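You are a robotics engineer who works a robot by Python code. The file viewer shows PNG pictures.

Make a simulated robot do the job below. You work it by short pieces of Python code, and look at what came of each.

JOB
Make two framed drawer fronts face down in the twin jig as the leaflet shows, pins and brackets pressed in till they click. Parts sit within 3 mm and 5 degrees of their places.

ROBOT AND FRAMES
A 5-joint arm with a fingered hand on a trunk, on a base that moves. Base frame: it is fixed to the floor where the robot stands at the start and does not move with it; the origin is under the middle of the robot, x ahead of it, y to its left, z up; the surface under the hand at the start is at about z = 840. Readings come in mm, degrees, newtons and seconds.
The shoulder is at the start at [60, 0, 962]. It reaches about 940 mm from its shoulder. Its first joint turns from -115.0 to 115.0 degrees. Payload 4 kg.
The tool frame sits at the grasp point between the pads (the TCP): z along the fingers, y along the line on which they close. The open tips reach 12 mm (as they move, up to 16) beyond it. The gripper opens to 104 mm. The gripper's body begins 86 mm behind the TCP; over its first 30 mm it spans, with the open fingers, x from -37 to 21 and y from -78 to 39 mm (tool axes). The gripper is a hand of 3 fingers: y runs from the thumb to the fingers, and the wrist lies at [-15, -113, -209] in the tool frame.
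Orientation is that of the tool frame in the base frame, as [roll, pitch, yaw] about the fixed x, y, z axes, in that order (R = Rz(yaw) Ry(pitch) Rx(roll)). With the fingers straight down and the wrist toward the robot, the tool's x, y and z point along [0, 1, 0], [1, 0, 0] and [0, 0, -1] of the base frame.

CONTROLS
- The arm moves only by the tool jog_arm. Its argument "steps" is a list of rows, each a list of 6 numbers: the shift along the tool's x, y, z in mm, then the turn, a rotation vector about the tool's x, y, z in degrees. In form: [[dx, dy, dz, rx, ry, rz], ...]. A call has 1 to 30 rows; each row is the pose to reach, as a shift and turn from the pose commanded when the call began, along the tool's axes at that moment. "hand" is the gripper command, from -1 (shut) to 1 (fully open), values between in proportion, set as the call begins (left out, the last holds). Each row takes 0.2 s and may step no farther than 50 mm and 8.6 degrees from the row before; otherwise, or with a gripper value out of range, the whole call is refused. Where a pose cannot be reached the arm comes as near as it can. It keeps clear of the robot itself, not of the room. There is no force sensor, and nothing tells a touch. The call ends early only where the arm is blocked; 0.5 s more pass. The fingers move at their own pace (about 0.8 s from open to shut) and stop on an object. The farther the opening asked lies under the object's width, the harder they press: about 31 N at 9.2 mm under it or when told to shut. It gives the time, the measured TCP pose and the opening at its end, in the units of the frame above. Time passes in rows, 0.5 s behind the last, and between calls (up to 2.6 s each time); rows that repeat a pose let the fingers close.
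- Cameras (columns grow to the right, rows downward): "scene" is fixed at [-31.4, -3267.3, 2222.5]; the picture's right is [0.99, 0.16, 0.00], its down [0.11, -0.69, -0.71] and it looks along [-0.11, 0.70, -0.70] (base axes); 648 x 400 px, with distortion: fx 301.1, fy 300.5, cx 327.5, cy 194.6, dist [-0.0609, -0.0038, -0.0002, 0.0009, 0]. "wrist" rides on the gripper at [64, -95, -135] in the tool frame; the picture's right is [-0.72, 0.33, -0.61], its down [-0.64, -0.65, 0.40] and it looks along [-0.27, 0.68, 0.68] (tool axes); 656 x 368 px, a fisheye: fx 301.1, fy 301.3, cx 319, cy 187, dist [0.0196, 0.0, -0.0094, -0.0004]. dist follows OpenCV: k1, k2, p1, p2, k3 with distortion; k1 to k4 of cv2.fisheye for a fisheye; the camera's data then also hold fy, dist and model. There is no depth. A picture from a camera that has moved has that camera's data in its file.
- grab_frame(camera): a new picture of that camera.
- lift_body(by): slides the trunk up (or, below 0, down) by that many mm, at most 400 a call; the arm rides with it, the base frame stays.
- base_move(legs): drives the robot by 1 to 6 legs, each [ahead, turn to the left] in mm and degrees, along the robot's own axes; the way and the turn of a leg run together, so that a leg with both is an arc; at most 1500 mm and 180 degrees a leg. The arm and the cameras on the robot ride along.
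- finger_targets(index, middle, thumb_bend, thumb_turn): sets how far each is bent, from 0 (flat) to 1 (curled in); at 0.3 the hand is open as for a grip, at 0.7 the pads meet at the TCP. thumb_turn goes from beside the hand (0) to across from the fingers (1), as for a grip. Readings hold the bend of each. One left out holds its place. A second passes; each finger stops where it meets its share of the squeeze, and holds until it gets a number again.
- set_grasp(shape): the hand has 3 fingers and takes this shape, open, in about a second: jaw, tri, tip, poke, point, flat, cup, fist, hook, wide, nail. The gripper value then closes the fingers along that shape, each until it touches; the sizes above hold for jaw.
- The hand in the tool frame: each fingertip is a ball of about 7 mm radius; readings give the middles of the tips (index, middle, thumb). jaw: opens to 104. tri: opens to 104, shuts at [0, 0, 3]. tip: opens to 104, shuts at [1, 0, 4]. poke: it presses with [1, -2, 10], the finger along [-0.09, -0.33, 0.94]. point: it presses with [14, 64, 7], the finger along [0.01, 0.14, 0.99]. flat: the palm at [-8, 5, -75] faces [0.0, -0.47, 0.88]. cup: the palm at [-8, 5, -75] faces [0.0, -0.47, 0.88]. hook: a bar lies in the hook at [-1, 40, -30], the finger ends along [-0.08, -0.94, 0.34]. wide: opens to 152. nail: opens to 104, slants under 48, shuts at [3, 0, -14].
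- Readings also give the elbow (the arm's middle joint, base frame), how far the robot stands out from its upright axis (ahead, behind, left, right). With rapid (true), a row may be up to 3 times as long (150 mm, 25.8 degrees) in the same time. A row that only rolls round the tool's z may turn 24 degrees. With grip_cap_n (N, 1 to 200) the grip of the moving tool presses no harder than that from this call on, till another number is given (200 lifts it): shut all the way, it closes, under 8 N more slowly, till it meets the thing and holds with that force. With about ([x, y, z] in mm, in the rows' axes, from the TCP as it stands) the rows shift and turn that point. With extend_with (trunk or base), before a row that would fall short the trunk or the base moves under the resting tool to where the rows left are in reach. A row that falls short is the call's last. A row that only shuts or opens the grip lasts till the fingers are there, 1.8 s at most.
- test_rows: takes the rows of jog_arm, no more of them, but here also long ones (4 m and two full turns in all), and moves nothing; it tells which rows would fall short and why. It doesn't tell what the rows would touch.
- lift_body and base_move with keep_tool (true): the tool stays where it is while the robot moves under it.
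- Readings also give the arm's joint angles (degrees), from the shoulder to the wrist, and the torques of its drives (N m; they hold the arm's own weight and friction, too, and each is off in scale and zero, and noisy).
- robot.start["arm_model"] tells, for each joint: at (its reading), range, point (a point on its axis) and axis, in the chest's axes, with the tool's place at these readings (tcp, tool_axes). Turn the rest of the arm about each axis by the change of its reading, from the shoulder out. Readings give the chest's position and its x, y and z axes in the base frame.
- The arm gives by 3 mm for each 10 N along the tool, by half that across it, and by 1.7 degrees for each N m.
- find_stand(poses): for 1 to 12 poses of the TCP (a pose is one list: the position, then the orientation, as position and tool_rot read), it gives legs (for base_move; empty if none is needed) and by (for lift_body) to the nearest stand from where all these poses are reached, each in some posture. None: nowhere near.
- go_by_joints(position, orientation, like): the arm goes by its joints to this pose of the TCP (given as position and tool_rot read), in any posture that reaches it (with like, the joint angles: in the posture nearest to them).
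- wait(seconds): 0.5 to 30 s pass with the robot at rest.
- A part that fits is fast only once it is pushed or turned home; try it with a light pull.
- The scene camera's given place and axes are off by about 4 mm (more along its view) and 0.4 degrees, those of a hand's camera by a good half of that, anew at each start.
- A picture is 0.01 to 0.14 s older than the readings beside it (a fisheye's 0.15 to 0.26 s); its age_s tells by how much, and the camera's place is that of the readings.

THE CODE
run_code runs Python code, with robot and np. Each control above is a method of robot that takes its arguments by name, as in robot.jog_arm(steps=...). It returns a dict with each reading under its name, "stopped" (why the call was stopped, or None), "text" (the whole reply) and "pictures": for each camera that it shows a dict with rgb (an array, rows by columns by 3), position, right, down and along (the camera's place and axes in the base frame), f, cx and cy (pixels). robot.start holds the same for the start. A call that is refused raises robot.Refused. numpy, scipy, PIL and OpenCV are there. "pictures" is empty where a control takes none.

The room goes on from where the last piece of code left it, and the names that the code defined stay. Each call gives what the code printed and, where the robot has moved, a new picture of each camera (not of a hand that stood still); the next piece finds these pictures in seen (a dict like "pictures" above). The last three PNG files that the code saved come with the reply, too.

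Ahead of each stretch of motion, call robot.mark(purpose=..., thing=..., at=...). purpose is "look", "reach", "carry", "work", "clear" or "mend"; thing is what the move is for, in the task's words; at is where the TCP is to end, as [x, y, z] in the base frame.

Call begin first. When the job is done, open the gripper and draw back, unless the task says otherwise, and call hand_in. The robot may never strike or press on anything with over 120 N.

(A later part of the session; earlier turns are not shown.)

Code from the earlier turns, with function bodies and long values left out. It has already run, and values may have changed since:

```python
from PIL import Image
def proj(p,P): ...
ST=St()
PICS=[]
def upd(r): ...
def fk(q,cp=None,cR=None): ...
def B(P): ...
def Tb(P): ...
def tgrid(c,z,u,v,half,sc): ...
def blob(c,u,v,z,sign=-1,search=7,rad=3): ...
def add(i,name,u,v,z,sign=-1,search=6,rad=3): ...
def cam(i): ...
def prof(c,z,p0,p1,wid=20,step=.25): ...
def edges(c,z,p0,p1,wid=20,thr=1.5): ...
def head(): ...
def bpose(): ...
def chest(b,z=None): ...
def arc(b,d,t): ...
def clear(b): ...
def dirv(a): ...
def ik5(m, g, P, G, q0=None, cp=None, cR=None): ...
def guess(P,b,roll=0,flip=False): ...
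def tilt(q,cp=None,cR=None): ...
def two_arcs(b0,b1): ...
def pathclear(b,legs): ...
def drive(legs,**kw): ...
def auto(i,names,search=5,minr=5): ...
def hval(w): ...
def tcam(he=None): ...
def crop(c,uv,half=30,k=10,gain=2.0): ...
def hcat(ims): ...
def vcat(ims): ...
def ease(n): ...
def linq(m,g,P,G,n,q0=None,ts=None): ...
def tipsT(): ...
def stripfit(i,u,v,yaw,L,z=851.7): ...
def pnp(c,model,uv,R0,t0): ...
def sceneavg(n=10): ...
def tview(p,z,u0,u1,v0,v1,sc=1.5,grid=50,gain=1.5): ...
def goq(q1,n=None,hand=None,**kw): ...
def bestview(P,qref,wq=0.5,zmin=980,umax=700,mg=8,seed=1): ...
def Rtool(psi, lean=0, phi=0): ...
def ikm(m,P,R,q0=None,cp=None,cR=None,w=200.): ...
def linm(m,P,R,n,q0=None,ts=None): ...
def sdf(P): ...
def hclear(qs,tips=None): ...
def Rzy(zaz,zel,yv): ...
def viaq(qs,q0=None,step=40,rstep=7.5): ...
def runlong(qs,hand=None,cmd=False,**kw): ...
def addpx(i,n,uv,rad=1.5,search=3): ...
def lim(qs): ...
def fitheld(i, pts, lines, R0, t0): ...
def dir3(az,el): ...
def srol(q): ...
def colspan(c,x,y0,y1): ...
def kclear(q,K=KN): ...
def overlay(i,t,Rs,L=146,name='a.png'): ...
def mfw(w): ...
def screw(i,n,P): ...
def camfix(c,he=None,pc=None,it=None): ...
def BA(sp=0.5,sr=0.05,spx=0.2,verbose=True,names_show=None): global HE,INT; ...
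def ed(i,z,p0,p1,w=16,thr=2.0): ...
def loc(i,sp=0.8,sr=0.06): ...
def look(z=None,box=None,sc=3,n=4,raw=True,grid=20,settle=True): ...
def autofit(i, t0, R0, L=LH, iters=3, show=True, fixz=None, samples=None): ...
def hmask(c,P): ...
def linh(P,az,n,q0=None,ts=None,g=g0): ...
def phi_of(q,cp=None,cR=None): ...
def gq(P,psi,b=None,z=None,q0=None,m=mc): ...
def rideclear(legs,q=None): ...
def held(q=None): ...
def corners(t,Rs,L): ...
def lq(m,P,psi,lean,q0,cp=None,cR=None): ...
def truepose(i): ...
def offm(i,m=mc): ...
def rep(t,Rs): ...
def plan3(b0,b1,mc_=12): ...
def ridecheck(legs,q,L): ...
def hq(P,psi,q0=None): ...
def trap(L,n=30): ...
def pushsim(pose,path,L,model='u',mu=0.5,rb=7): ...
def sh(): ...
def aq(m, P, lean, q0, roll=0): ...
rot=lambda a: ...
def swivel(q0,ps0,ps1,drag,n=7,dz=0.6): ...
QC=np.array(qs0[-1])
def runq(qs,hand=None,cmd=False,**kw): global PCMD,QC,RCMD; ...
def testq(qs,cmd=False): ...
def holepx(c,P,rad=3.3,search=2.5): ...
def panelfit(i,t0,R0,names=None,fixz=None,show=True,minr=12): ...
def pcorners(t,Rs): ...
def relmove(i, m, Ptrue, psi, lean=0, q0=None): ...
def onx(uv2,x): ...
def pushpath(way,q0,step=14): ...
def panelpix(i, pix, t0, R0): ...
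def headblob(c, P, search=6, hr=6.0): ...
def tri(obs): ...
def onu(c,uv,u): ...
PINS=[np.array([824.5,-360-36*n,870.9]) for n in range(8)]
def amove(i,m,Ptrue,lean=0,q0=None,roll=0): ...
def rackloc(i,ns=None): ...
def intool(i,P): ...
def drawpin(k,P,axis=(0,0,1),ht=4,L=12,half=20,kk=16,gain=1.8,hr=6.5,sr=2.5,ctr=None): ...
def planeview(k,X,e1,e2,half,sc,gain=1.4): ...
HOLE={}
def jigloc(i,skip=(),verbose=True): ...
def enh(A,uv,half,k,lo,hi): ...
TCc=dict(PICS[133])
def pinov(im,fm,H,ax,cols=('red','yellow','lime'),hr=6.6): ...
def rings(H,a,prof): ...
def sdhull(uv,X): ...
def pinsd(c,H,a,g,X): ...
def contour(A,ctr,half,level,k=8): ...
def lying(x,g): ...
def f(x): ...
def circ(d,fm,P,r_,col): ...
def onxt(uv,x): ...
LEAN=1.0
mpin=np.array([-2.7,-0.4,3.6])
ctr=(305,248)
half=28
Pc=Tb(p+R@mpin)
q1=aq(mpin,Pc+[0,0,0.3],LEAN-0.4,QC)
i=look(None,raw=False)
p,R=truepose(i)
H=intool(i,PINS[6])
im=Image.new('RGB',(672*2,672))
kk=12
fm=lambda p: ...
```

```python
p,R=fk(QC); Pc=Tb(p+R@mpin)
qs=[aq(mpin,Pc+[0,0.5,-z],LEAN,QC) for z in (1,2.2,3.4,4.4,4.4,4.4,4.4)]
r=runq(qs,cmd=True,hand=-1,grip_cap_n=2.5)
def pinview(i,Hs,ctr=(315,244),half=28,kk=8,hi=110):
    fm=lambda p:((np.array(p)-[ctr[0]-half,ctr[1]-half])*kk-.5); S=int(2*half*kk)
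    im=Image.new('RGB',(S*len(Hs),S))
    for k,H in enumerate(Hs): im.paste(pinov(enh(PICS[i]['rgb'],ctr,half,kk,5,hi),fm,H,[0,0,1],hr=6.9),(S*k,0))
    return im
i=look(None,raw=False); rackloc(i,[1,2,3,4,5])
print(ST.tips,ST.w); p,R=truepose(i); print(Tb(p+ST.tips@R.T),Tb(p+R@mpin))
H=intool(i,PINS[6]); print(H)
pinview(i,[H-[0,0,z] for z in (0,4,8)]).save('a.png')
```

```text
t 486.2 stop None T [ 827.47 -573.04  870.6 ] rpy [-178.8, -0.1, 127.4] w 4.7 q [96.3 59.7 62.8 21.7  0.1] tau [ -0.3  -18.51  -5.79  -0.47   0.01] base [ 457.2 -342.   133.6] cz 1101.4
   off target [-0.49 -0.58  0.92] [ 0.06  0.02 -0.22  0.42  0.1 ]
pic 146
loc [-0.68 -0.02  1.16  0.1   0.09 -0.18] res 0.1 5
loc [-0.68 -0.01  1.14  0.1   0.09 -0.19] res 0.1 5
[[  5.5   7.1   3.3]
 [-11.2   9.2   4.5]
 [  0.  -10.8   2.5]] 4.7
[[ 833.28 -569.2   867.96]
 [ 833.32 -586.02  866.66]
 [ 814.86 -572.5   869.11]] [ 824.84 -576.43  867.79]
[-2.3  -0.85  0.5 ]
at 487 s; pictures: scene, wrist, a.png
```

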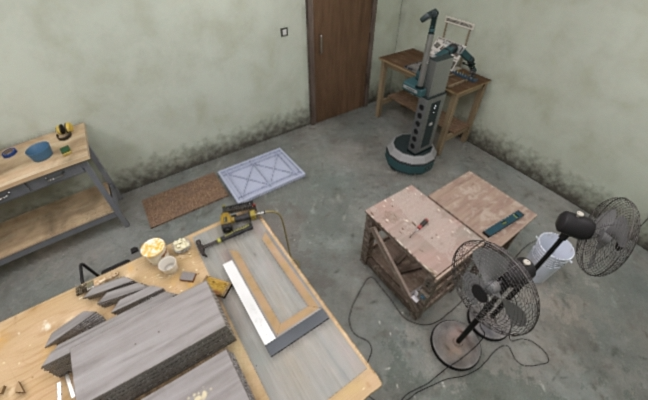

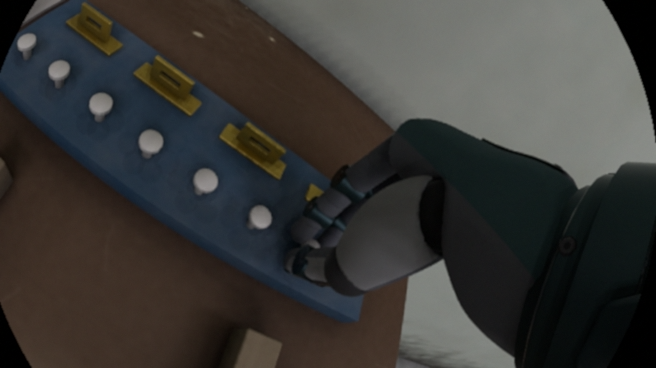

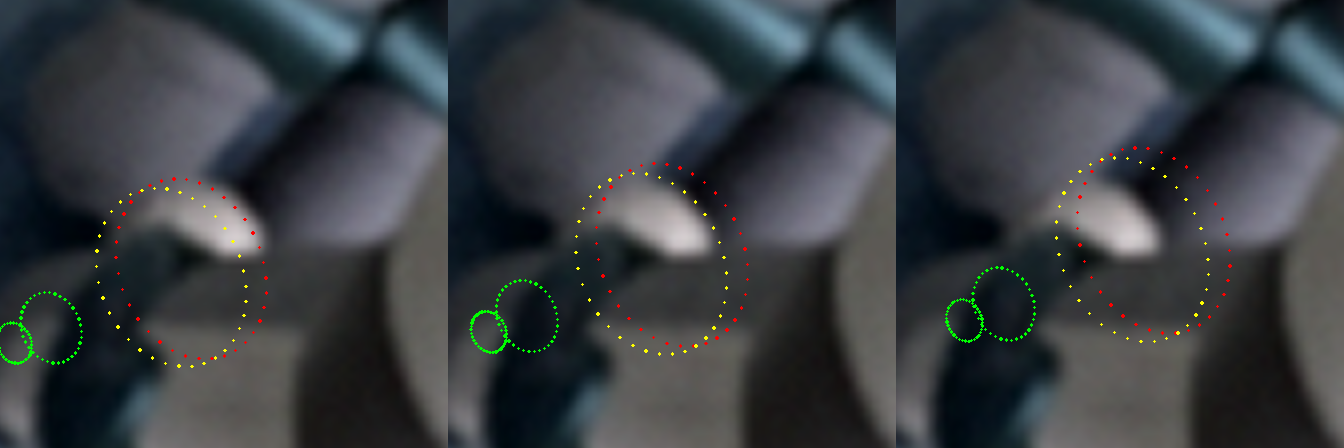

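```python
robot.mark(purpose='carry',thing='pin',at=[float(x) for x in B([824.6,-576,900])])
p,R=fk(QC); Pc=Tb(p+R@mpin)
qs=[aq(mpin,Pc+[0,0,z],LEAN,QC) for z in (1.5,4,7,9)]
r=runq(qs,cmd=True,hand=-1,grip_cap_n=4)
i=look(None,raw=False); rackloc(i,[1,2,3,4,5])
print(ST.tips,ST.w); p,R=truepose(i); print(Tb(p+ST.tips@R.T),Tb(p+R@mpin))
print(intool(i,PINS[6]))
pinview(i,[H-[0,0,z] for z in (-2,0,2)]).save('a.png')
```

```text
t 487.8 stop None T [ 828.03 -572.46  876.2 ] rpy [-178.8, -0.1, 127.3] w 5.4 q [96.2 58.9 63.1 22.2  0.2] tau [ -0.65 -21.42  -7.77  -0.71   0.02] base [ 457.2 -342.   133.6] cz 1101.4
   off target [-0.32  0.6  -1.51] [-0.04  0.07  0.01  0.11  0.2 ]
pic 147
loc [-0.25 -1.53  0.93  0.03  0.04 -0.13] res 0.09 5
loc [-0.25 -1.52  0.92  0.03  0.04 -0.14] res 0.1 5
[[  6.2   8.3   3.2]
 [-11.1   9.5   4.6]
 [  0.  -10.8   2.5]] 5.4
[[ 834.21 -567.96  874.78]
 [ 833.29 -585.27  873.29]
 [ 814.53 -571.81  875.88]] [ 824.5  -575.74  874.54]
[-2.97 -0.29  7.24]
at 488 s; pictures: scene, wrist, a.png
```

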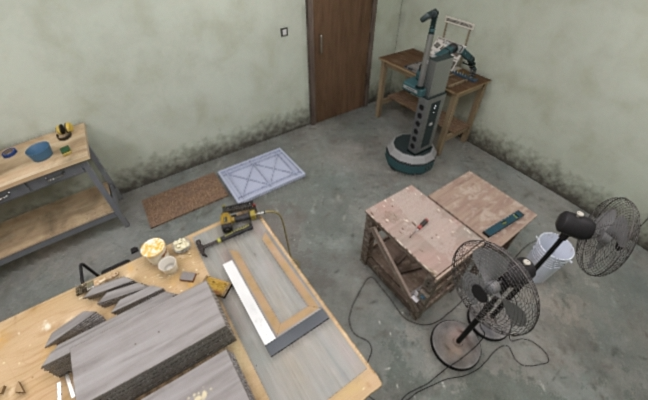

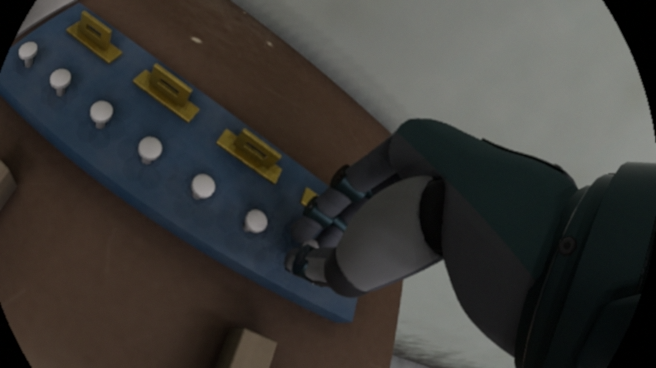

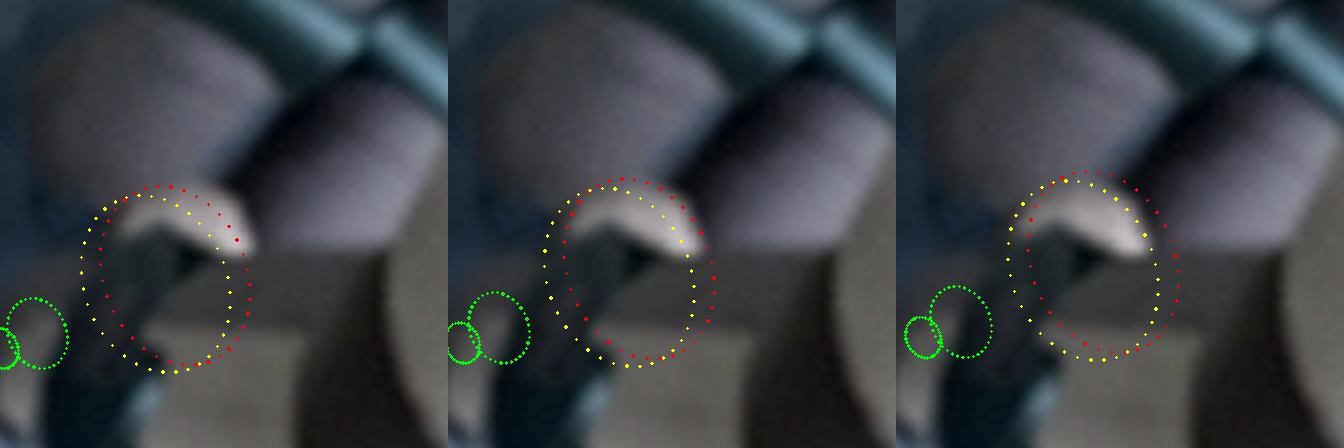

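```python
p,R=fk(QC); Pc=Tb(p+R@mpin)
qs=[aq(mpin,Pc+[0,0,z],LEAN,QC) for z in (2,6,11,17,22,25)]
r=runq(qs,cmd=True)
i=look(None,raw=False,n=6); rackloc(i,[1,2,3,4,5])
print(ST.tips,ST.w); p,R=truepose(i); print(Tb(p+ST.tips@R.T),Tb(p+R@mpin))
print(intool(i,PINS[6]),blob(cam(i),824.5,-576,858.5,-1,4,3))
H=np.array([-2.8,-0.5,1.3])
im=Image.new('RGB',(1344,672)); im.paste(pinview(i,[H],(300,252),28,12),(0,0)); im.paste(enh(PICS[i]['rgb'],(300,252),28,12,5,110),(672,0)); im.save('a.png')
```

```text
t 489.8 stop None T [ 825.79 -573.92  901.8 ] rpy [-178.8, -0.1, 127.3] w 5.4 q [96.3 56.7 63.  24.6  0.1] tau [ -0.59 -20.82  -8.04  -0.75   0.05] base [ 457.2 -342.   133.6] cz 1101.4
   off target [-0.86 -0.52 -1.57] [ 0.06  0.16 -0.12  0.28  0.1 ]
pic 148
loc [-0.46 -0.5   0.82  0.03  0.03 -0.12] res 0.14 5
loc [-0.46 -0.5   0.82  0.03  0.03 -0.13] res 0.14 5
[[  6.2   8.3   3.2]
 [-11.1   9.5   4.6]
 [  0.  -10.8   2.5]] 5.4
[[ 834.25 -568.84  899.87]
 [ 833.32 -586.16  898.4 ]
 [ 814.56 -572.69  900.95]] [ 824.53 -576.62  899.63]
[-2.15  0.09 32.32] (array([273.95, 262.75]), array([ 824.56, -576.06]), np.float32(21.61222))
at 490 s; pictures: scene, wrist, a.png
```

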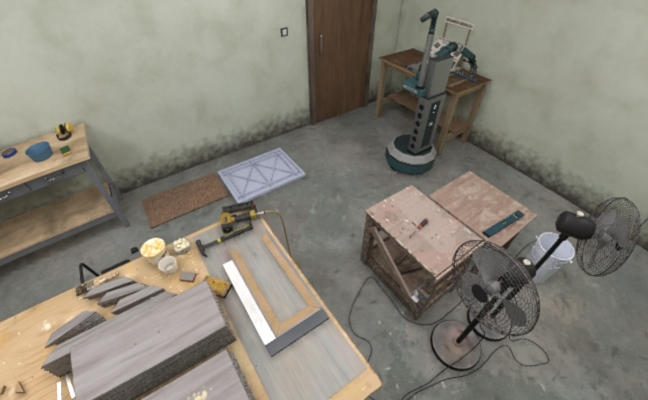

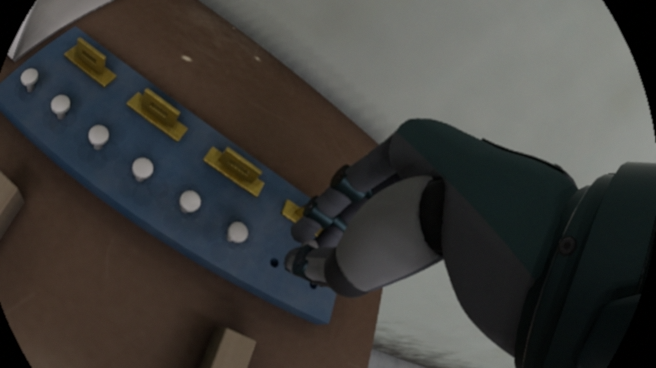

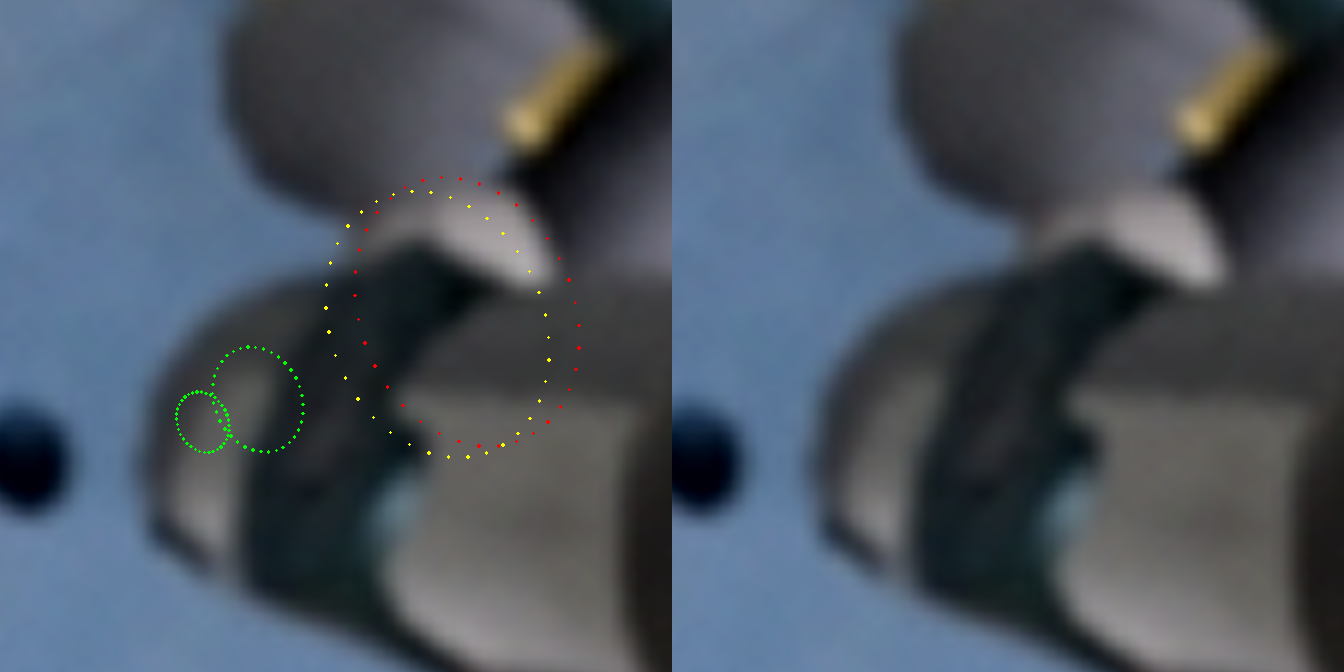

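```python
LEFT=list(range(6)); mtip=np.array([-2.3,0.,26.3])
robot.mark(purpose='carry',thing='pin',at=[float(x) for x in B(HOLE['fR']+[0,0,31])])
qa=aq(mtip,[790,-500,888],LEAN,ST.q); qb=aq(mtip,HOLE['fR']+[8,-35,15],LEAN,qa); qc=aq(mtip,HOLE['fR']+[0,0,6],LEAN,qb)
r=runq(viaq([qa,qb,qc],step=35))
i=look(None,raw=False,settle=False,n=3); i=look(None,raw=False,settle=False,n=3)
jigloc(i,skip=['fR']); print(ST.tips,ST.w); p,R=truepose(i); print(Tb(p+R@mtip)-HOLE['fR'])
im=Image.new('RGB',(1344,672)); im.paste(pinview(148,[H],(300,252),28,12),(0,0)); im.paste(pinview(i,[H],(300,252),28,12),(672,0)); im.save('a.png')
```

```text
t 493.3 stop None T [ 713.83 -233.37  903.1 ] rpy [-178.9, 0.1, 156.2] w 5.4 q [67.6 46.2 82.8 15.1 -0.1] tau [ -0.8  -19.01  -7.24  -0.78   0.1 ] base [ 457.2 -342.   133.6] cz 1101.4
   off target [-0.3   0.02  0.29] [-0.01 -0.02 -0.06  0.18 -0.1 ]
pic 149
pic 150
loc [ 1.89  0.21 -0.8  -0.25 -0.1  -0.05] res 0.74 7
loc [ 1.89  0.21 -0.79 -0.25 -0.1  -0.05] res 0.73 7
{'fF': [0.2, 0.26], 'fN': [-0.03, -0.0], 'fb1': [-0.15, 0.04], 'fb2': [-0.09, 0.17], 'fb3': [-0.05, -0.13], 'fb4': [-0.14, -0.18], 'nF': [0.49, -0.1]}
[[  6.2   8.3   3.2]
 [-11.1   9.5   4.6]
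 [  1.  -11.6   3.1]] 5.4
[ 0.37 -1.93  6.43]
at 493 s; pictures: scene, wrist, a.png
```

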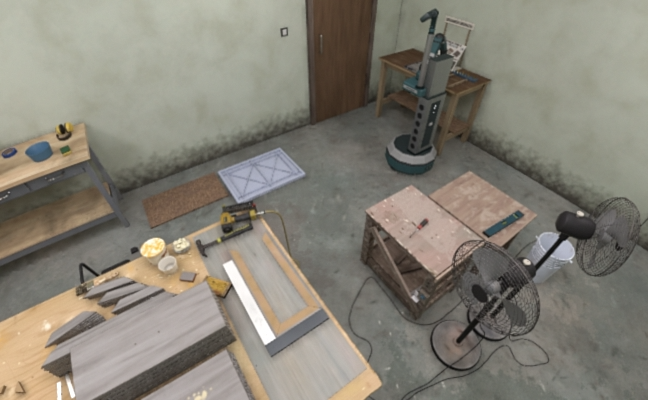

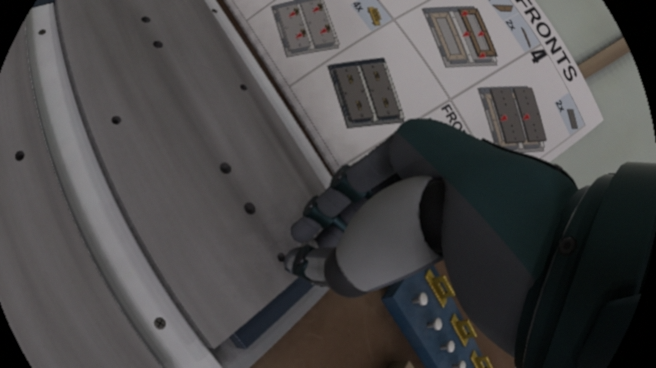

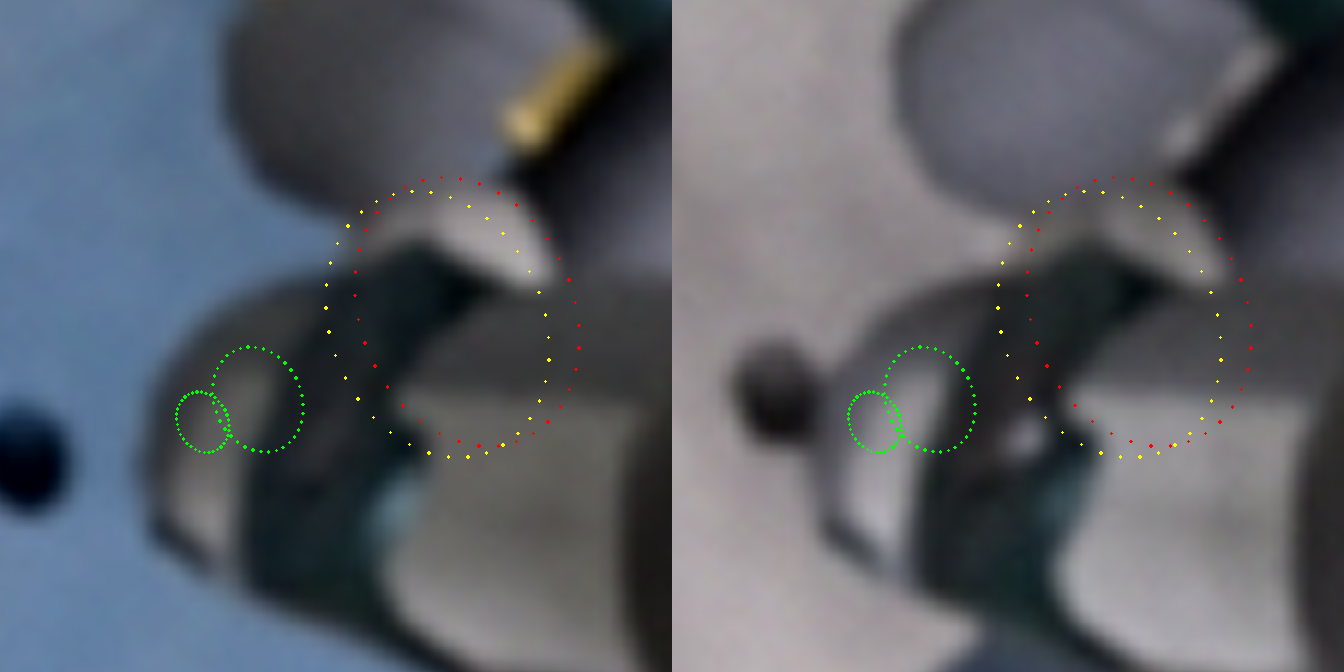

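```python
def nudge(m,d,n=2,lean=None,**kw):
    # shift the commanded place of tool point m by d (table axes)
    p,R=fk(QC); Pc=Tb(p+R@m); ln=np.degrees(np.arcsin(-R[2,1])) if lean is None else lean
    D=np.atleast_2d(d); qs=[aq(m,Pc+x,ln,QC,QC[4]) for x in D]
    return runq(qs,cmd=True,**kw)
def err(name,m):
    i=look(None,raw=False,n=3); jigloc(i,skip=[name],verbose=False); p,R=truepose(i); e=Tb(p+R@m)-HOLE[name]; print('err',e,'tips',ST.tips.ravel(),ST.w); return i,e
e=Tb(p+R@mtip)-HOLE['fR']
r=nudge(mtip,[[-e[0],-e[1],-2],[-e[0],-e[1],-4.5]])
i,e=err('fR',mtip)
```

```text
t 494.1 stop None T [ 713.47 -232.6   899.4 ] rpy [-178.9, 0.0, 156.2] w 5.4 q [67.5 46.7 82.7 14.7  0. ] tau [ -0.68 -18.38  -7.44  -0.89   0.08] base [ 457.2 -342.   133.6] cz 1101.4
   off target [ 0.04 -0.65  0.23] [ 0.05 -0.02 -0.06  0.19  0.  ]
pic 151
loc [ 0.2  -0.79 -0.38 -0.24 -0.01 -0.11] res 0.71 7
loc [ 0.2  -0.79 -0.38 -0.24 -0.01 -0.11] res 0.7 7
err [-0.53  0.76  2.41] tips [  6.2   8.3   3.2 -11.1   9.5   4.6   1.  -11.6   3.1] 5.4
at 495 s; pictures: scene, wrist
```

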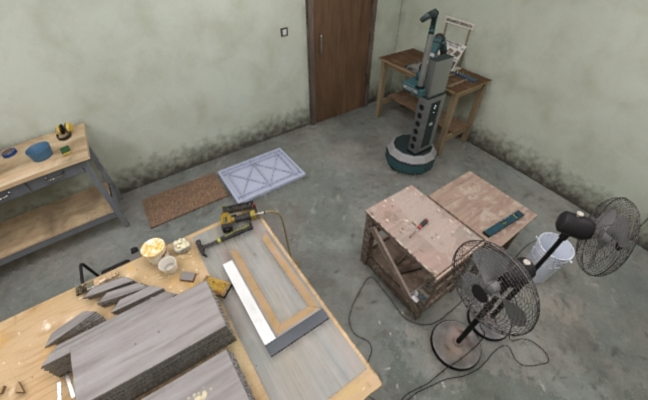

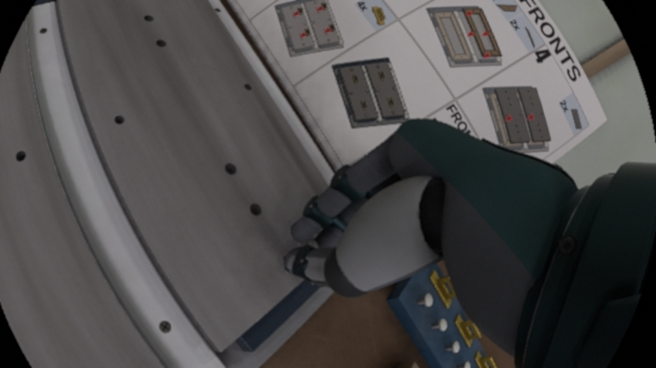

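```python
r=nudge(mtip,[[.4,-.5,-1.5],[.4,-.5,-3.5],[.4,-.5,-5.5],[.4,-.5,-7.5]])
i,e=err('fR',mtip)
im=Image.new('RGB',(1344,672)); im.paste(pinview(151,[H],(300,252),28,12),(0,0)); im.paste(pinview(i,[H],(300,252),28,12),(672,0)); im.save('a.png')
```

```text
t 495.7 stop None T [ 714.5  -230.81  890.5 ] rpy [-179.0, 0.0, 156.3] w 5.5 q [67.4 47.5 82.7 13.9  0. ] tau [ -1.   -18.4   -6.65  -0.74   0.08] base [ 457.2 -342.   133.6] cz 1101.4
   off target [-0.67  0.97 -0.27] [-0.1   0.01 -0.03  0.13  0.  ]
pic 152
loc [ 0.15  0.53 -0.63 -0.12 -0.04 -0.02] res 0.7 7
loc [ 0.15  0.53 -0.63 -0.12 -0.04 -0.02] res 0.69 7
err [-0.49  1.19 -5.01] tips [  6.    6.9   4.1 -11.1   9.5   4.6   0.2 -12.4   2.4] 5.5
at 496 s; pictures: scene, wrist, a.png
```

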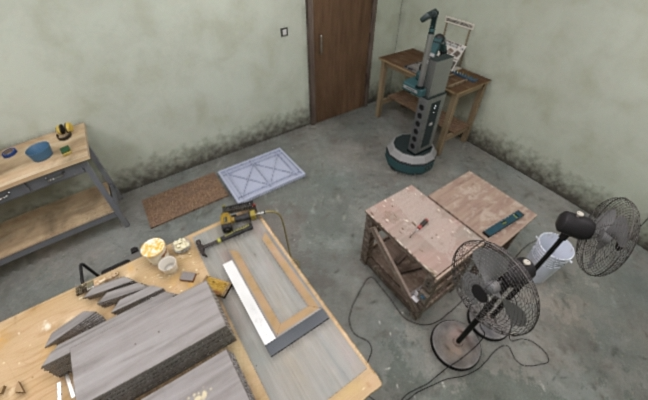

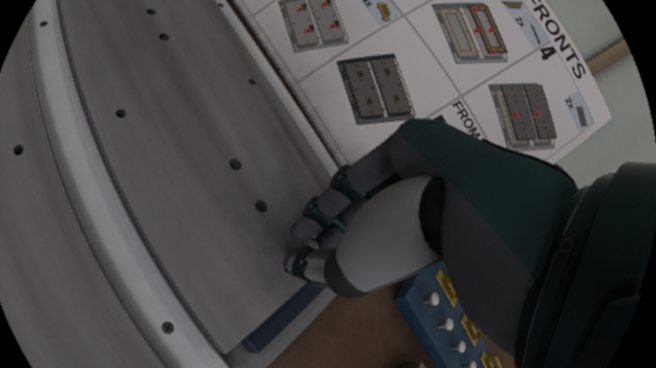

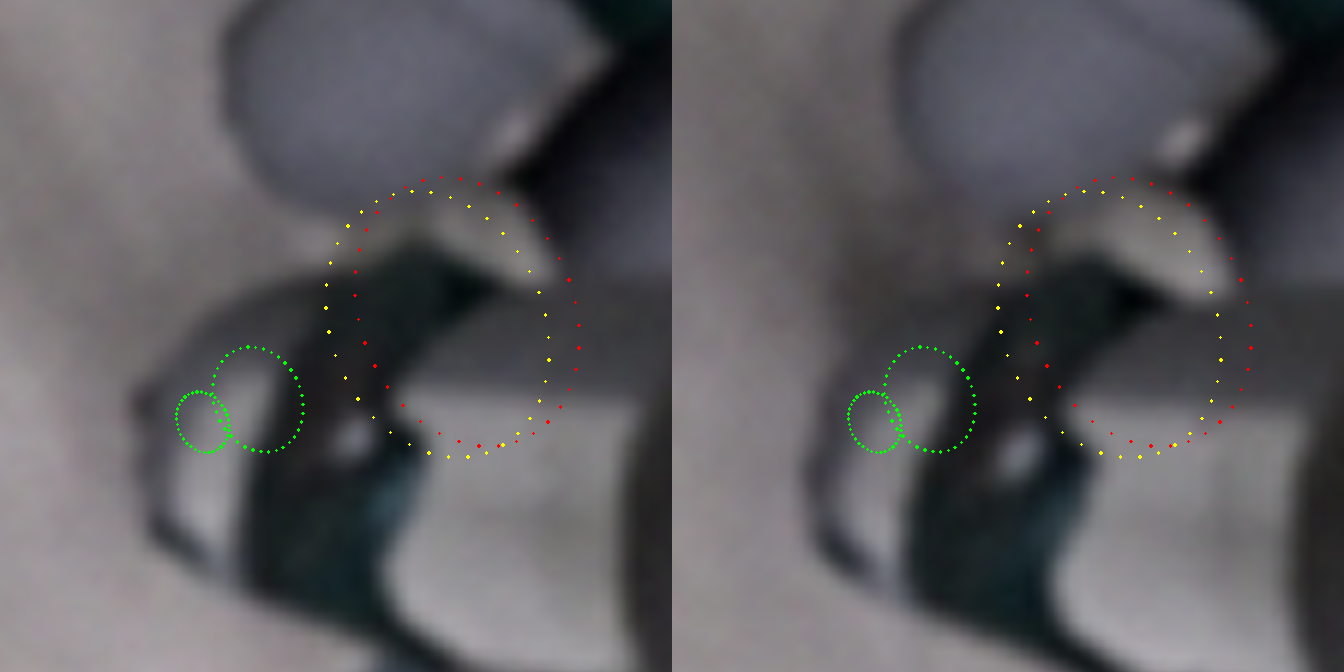

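```python
r=nudge(mtip,[[.4,-1,-2],[.4,-1,-4.5],[.4,-1,-6.5]])
r=nudge(mtip,[[0,0,0],[0,0,0]],hand=hval(22))
i,e=err('fR',mtip)
im=Image.new('RGB',(1344,672)); im.paste(enh(PICS[i]['rgb'],(300,252),28,12,5,110),(0,0))
im.paste(drawpin(i,HOLE['fR']+[0,0,10],ht=3,L=10,sr=2.95,half=28,kk=12,hr=6.8,ctr=(300,252)),(672,0)); im.save('a.png')
```

```text
t 497.0 stop None T [ 715.61 -233.69  886.5 ] rpy [-179.0, 0.1, 156.3] w 5.6 q [67.6 48.1 82.5 13.4 -0.1] tau [ -0.08 -16.26  -5.71  -0.3    0.  ] base [ 457.2 -342.   133.6] cz 1101.4
   off target [0.5  0.22 1.72] [ 0.01 -0.04 -0.23  0.28 -0.1 ]
t 498.2 stop None T [ 714.6  -232.44  885.3 ] rpy [-178.9, 0.0, 156.3] w 21.8 q [67.6 48.1 82.8 13.2 -0.1] tau [ -0.64 -19.35  -6.94  -0.91   0.1 ] base [ 457.2 -342.   133.6] cz 1101.4
   off target [-0.34 -0.47 -0.37] [ 0.01 -0.04  0.07  0.08 -0.1 ]
pic 153
loc [-0.85  1.15 -0.59 -0.22  0.05 -0.09] res 0.65 6
loc [-0.86  1.14 -0.59 -0.22  0.05 -0.09] res 0.64 6
err [ -0.16  -0.21 -11.76] tips [  5.7  18.1   3.8 -11.4  18.1   4.   -0.3 -19.3   2.2] 22.1
at 499 s; pictures: scene, wrist, a.png
```

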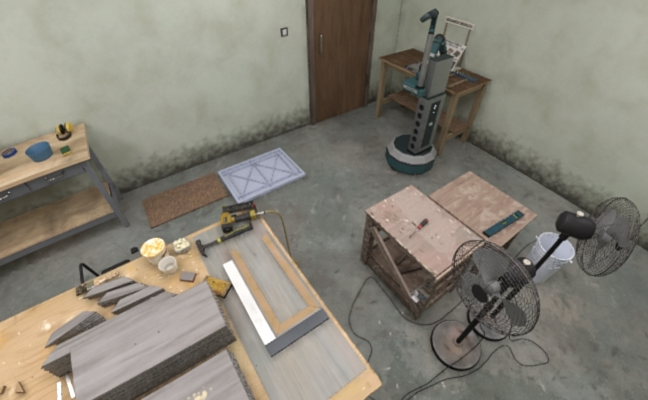

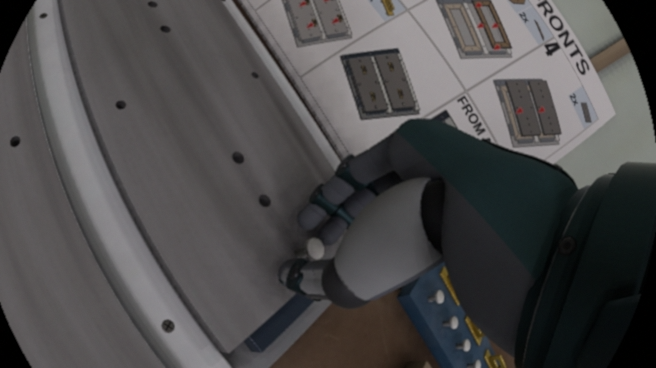

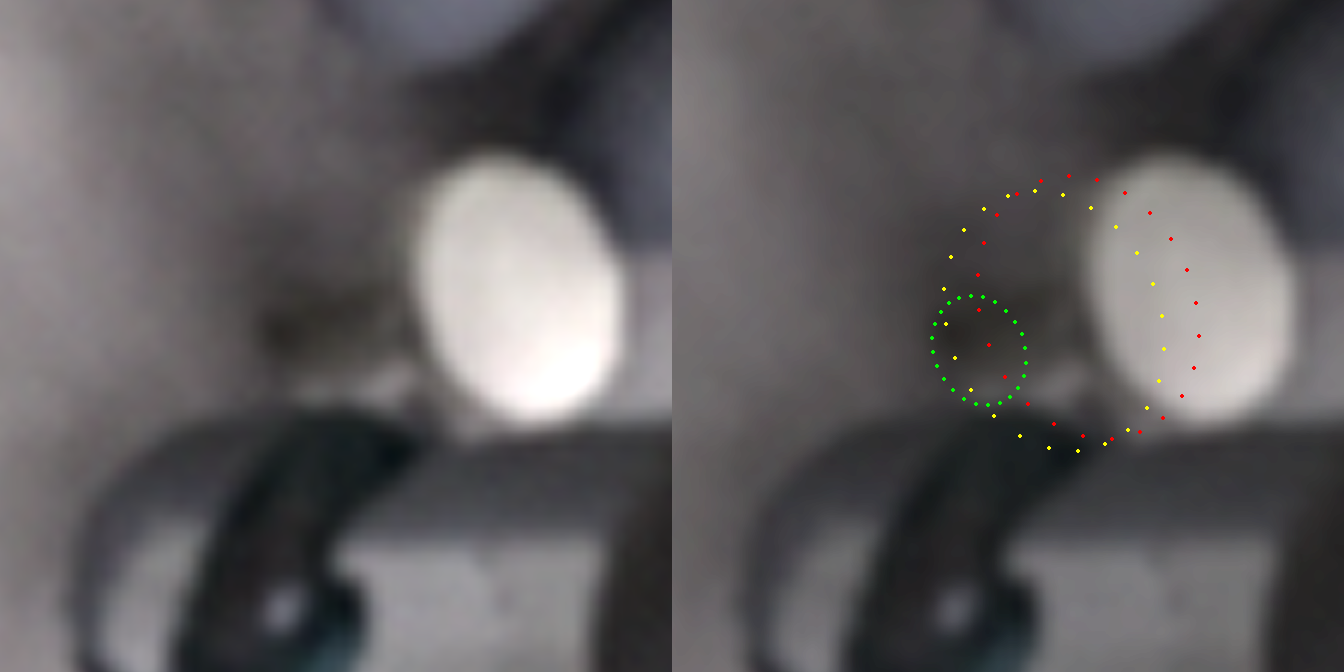

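```python
robot.mark(purpose='work',thing='pin',at=[float(x) for x in B(HOLE['fR']+[0,0,14])])
mpr=np.array([-1.5,-0.8,11.])
p,R=truepose(153); e=Tb(p+R@mpr)-HOLE['fR']; print(e)
r=nudge(mpr,[[0,0,5],[0,0,12],[-e[0],-e[1],20-e[2]]])
r=nudge(mpr,[[0,0,0]],hand=-1,grip_cap_n=200); print(ST.tips)
def force():
    # vertical force on the fingertips from the three pitch drives, against a gravity fit
    return ST.tau
r=nudge(mpr,[[0,0,-3],[0,0,-6],[0,0,-9],[0,0,-12]])
i,e=err('fR',mpr); print(ST.tau)
```

```text
[-0.89  0.4   3.55]
t 499.7 stop None T [ 715.48 -234.68  900.7 ] rpy [-178.9, 0.1, 156.3] w 22.1 q [67.6 46.6 82.5 15.  -0.1] tau [ -0.63 -18.43  -7.58  -0.8    0.06] base [ 457.2 -342.   133.6] cz 1101.4
   off target [-0.67  0.34 -0.08] [-0.05  0.   -0.02  0.13 -0.1 ]
t 501.0 stop None T [ 715.69 -234.61  900.5 ] rpy [-178.9, 0.1, 156.3] w 0.0 q [67.6 46.6 82.5 15.  -0.1] tau [ -0.72 -18.65  -7.24  -0.83   0.07] base [ 457.2 -342.   133.6] cz 1101.4
   off target [-0.43  0.34 -0.23] [-0.05  0.   -0.02  0.13 -0.1 ]
[[  6.5   2.3   4.5]
 [-10.9   3.3   3.5]
 [ -0.1  -5.9   3.9]]
t 502.3 stop None T [ 715.46 -233.41  892.2 ] rpy [-179.1, 0.1, 156.2] w 0.0 q [67.6 47.6 82.5 13.8 -0.1] tau [ -0.38 -16.89  -6.04  -0.63   0.03] base [ 457.2 -342.   133.6] cz 1101.4
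   off target [-0.02  0.72  2.45] [-0.05 -0.19 -0.05  0.15 -0.1 ]
pic 154
loc [ 0.49  0.94  0.63 -0.17 -0.06  0.03] res 0.92 7
loc [ 0.49  0.94  0.63 -0.17 -0.06  0.03] res 0.92 7
err [0.65 0.39 9.56] tips [  6.1  -1.6   1.3 -10.8  -0.8   2.4  -0.9   7.8  -2.4] 0.0
[  0.39 -17.43  -5.55  -0.19  -0.06]
at 504 s; pictures: scene, wrist
```

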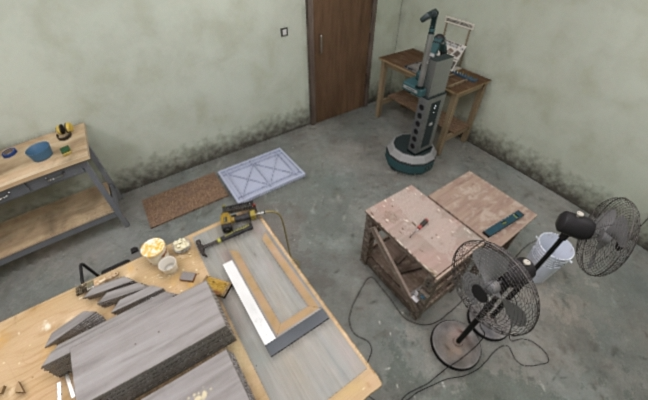

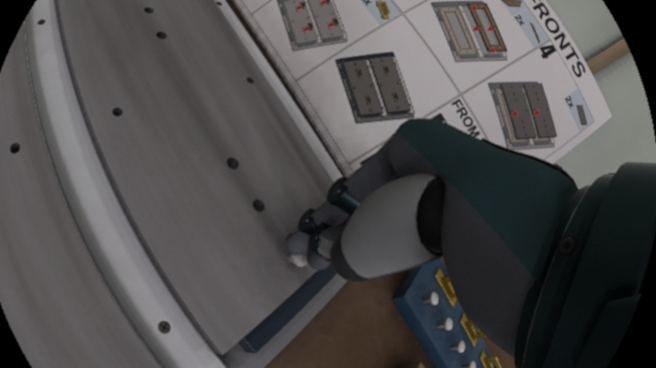

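```python
r=nudge(mpr,[[0,0,6],[0,0,14],[0,0,20]])
r=upd(robot.set_grasp(shape='poke')); print(r['text'])
i=look(None); jigloc(i,skip=['fR']); p,R=truepose(i); print(Tb(p+ST.tips@R.T)-HOLE['fR'])
drawpin(i,HOLE['fR']+[0,0,16],ht=3,L=16,sr=2.95,half=45,kk=9,hr=6.8,ctr=(300,252)).save('b.png')
```

```text
t 506.8 stop None T [ 715.26 -233.77  910.5 ] rpy [-179.0, 0.1, 156.2] w 0.0 q [67.6 45.7 82.5 15.8 -0.1] tau [ -0.69 -18.18  -7.5   -0.74   0.06] base [ 457.2 -342.   133.6] cz 1101.4
   off target [-0.44  0.06  1.04] [-0.05 -0.13  0.04  0.1  -0.1 ]
clock: 508.4
position: [676.7, 328.8, 910.2]
tool_rot: [-178.9, 0.2, 156.3]
gripper_width: 0.0
shape: poke
bend: [0.7, 0.9, 1.0, 0.95]
fingertips: [[2.7, 4.8, 3.4], [-8.8, -4.0, -41.2], [10.3, 2.1, -38.7]]
joint angles: [67.6, 45.7, 0.0, 82.5, 0.0, 15.8, -0.1]
joint torques: [-0.77, -18.84, -0.51, -7.37, 0.12, -0.75, 0.05]
elbow: [522.4, -54.6, 1311.8]
trunk travel left (down, up): [-615.0, 375.0]
robot x, y, heading: [457.2, -342.0, 133.6]
stands out: [370.0, 286.0, 326.0, 673.0]
chest position: [455.4, -342.0, 1101.4]
chest axes: [[-0.6907, 0.7232, 0.0], [-0.7232, -0.6907, 0.0001], [0.0001, 0.0001, 1.0]]
pic 155
loc [-0.07  1.35 -1.09 -0.1  -0.03 -0.02] res 0.93 7
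loc [-0.07  1.35 -1.09 -0.1  -0.03 -0.02] res 0.93 7
{'fF': [0.27, 0.11], 'fN': [-0.07, -0.14], 'fb1': [-0.25, 0.08], 'fb2': [-0.23, 0.21], 'fb3': [-0.11, -0.02], 'fb4': [-0.07, -0.26], 'nF': [0.69, 0.04]}
[[ 1.22  2.85 35.46]
 [ 1.52 -7.68 86.37]
 [-2.83  6.72 80.11]]
at 509 s; pictures: scene, wrist, a.png, b.png
```

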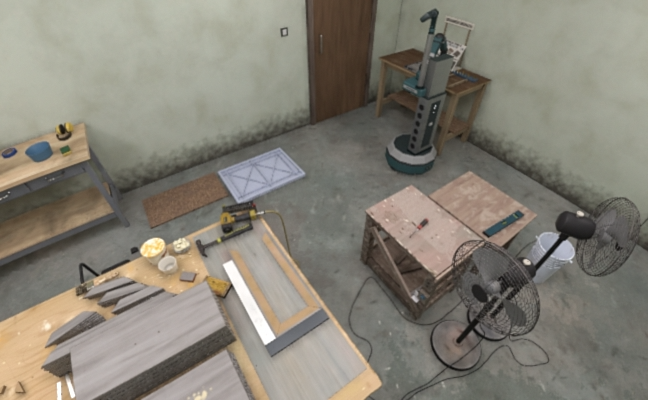

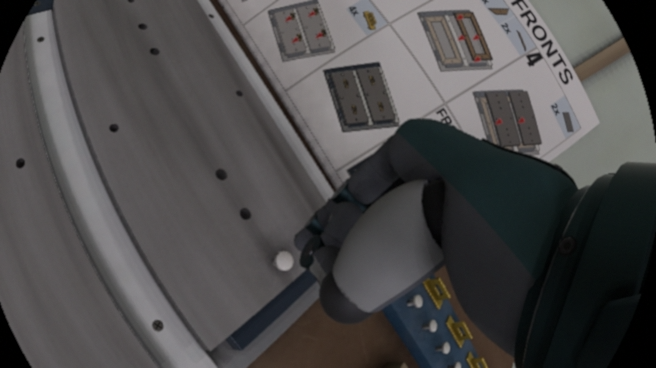

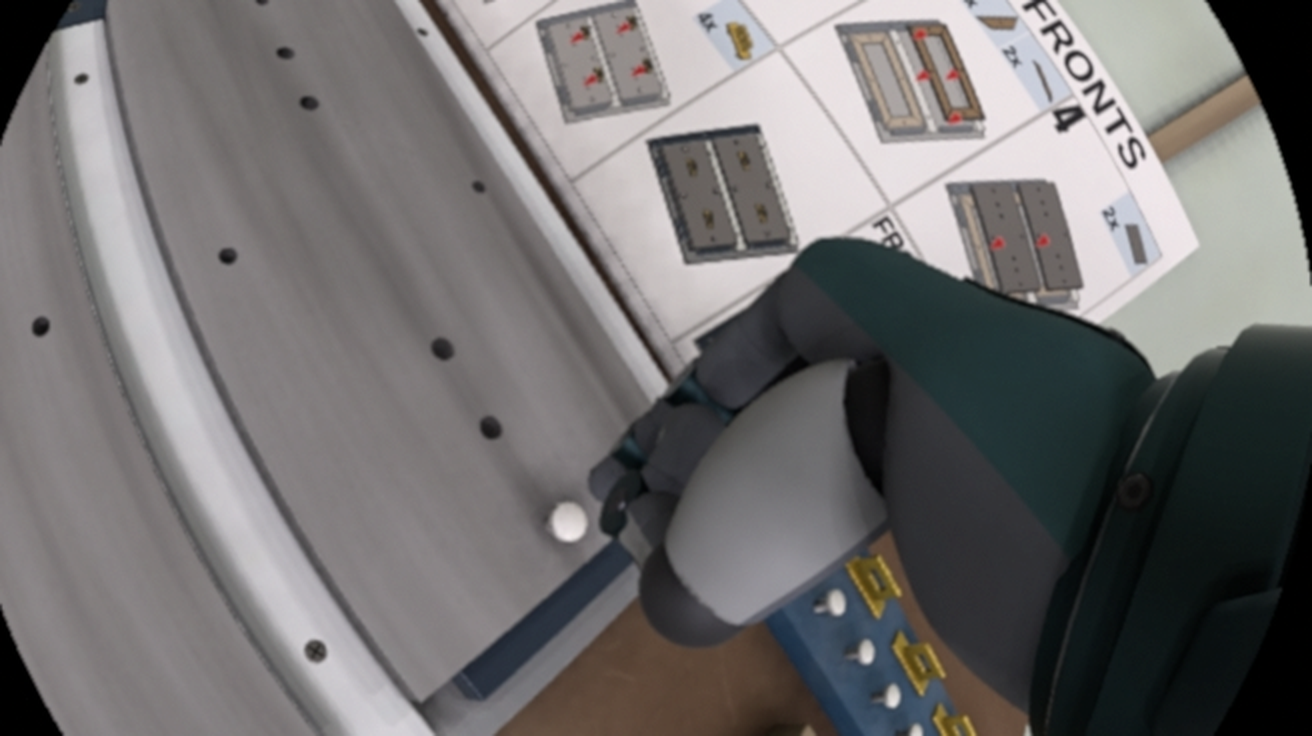

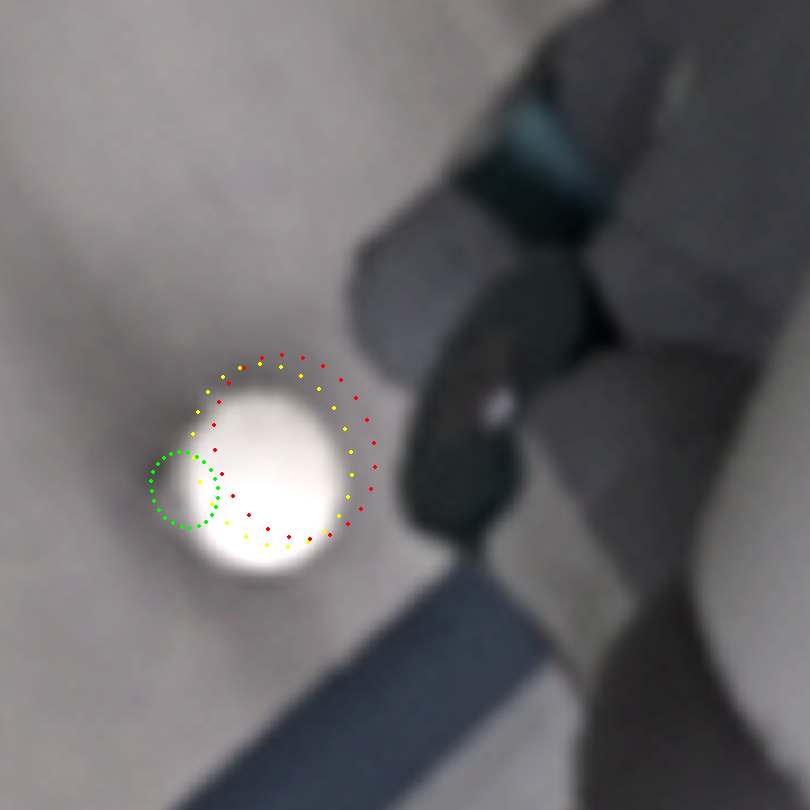

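```python
print(proj(TCc,ST.tips[0]))
mk=ST.tips[0].copy(); LP=-19
robot.mark(purpose='work',thing='pin',at=[float(x) for x in B(HOLE['fR']+[0,0,12])])
q1=amove(155,mk,HOLE['fR']+[-1,0,25],LP); print(q1)
r=runq(viaq([q1],step=15,rstep=6))
i,e=err('fR',ST.tips[0]); T0=ST.tau.copy()
drawpin(i,HOLE['fR']+[0,0,13],ht=3,L=13,sr=2.95,half=45,kk=9,hr=6.8,ctr=(300,252)).save('b.png')
```

```text
[304.46 245.68]
[ 67.76  43.3  100.16 -19.47   0.  ]
t 511.1 stop None T [ 711.98 -236.58  898.9 ] rpy [161.0, 0.1, 156.1] w 0.0 q [ 67.7  43.4 100.  -19.2  -0.1] tau [ -0.68 -17.05  -6.4   -1.04   0.08] base [ 457.2 -342.   133.6] cz 1101.4
   off target [-0.21  0.71 -0.93] [-0.06  0.1  -0.16  0.27 -0.1 ]
pic 156
loc [ 0.62  0.83  0.75 -0.    0.04  0.09] res 0.18 7
loc [ 0.63  0.83  0.74 -0.    0.04  0.09] res 0.18 7
err [-0.31  2.45 25.52] tips [  2.    1.1   3.   -8.7  -4.2 -47.2   6.3  -2.7 -41. ] 0.0
at 512 s; pictures: scene, wrist, b.png
```

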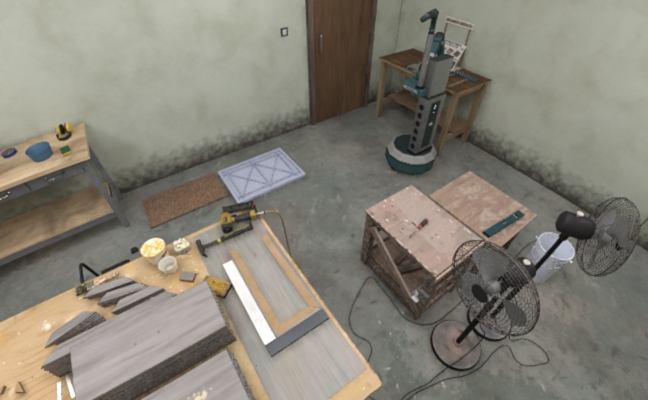

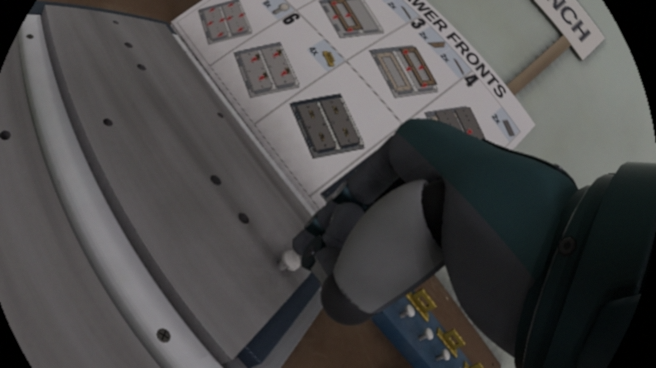

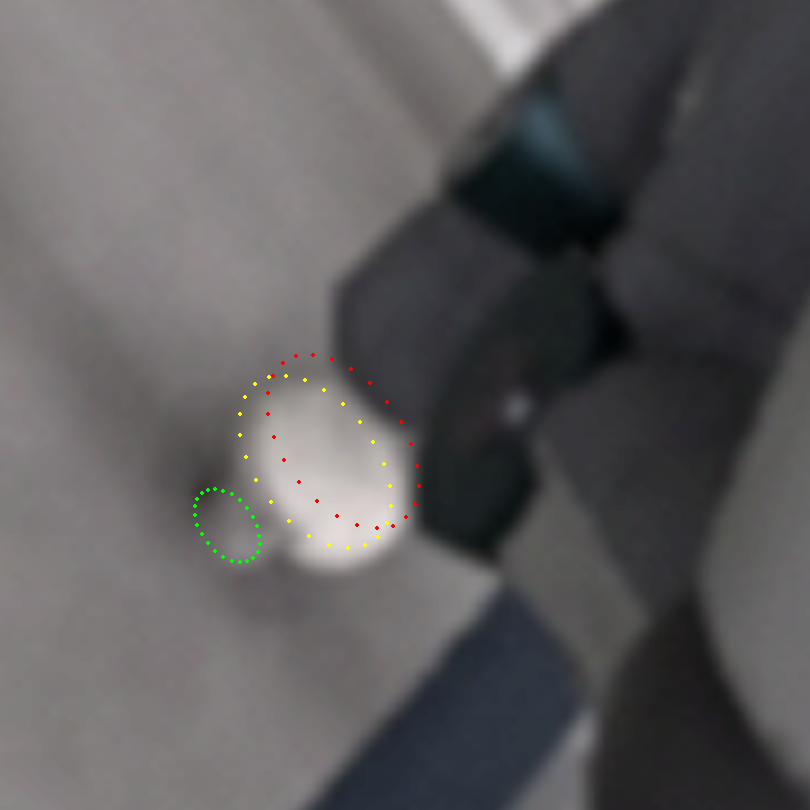

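```python
def fz(T0):
    # force on the tool (table axes u,v,z) from the change of the drive torques
    J=np.zeros((3,5)); p0,R0=fk(ST.q)
    for k in range(5):
        dq=np.zeros(5); dq[k]=.01; p,R=fk(ST.q+dq); J[:,k]=Tb(p-p0)/np.radians(.01)/1000
    d=ST.tau-T0; W=np.array([1/.6,1/.6,1/.35,1/.08,1/.08])
    F=np.linalg.lstsq(J.T*W[:,None],-d*W,rcond=None)[0]; return F.round(1)
mk=ST.tips[0].copy()
r=nudge(mk,[[-.5,-2.8,-3],[-.5,-2.8,-6],[-.3,-2.7,-9],[0,-2.6,-12],[0.2,-2.5,-14.5]])
i,e=err('fR',ST.tips[0]); print(fz(T0))
drawpin(i,HOLE['fR']+[0,0,3],ht=3,L=3,sr=2.95,half=45,kk=9,hr=6.8,ctr=(300,252)).save('b.png')
```

```text
t 512.9 stop None T [ 712.1  -239.62  887.5 ] rpy [160.7, 0.2, 155.8] w 0.0 q [ 67.9  44.8 100.  -21.1  -0.2] tau [  0.65 -12.8   -2.7    0.23  -0.07] base [ 457.2 -342.   133.6] cz 1101.5
   off target [0.13 0.95 3.46] [-0.06 -0.23 -0.02 -0.05 -0.2 ]
pic 157
loc [ 1.48  1.15 -1.09  0.02  0.01  0.1 ] res 0.27 7
loc [ 1.47  1.15 -1.08  0.02  0.01  0.1 ] res 0.27 7
err [ 0.51 -0.01 14.82] tips [  2.4   0.7   2.9  -8.7  -4.2 -47.2   6.3  -2.7 -41. ] 0.0
[1.8 1.3 6.6]
at 513 s; pictures: scene, wrist, b.png
```

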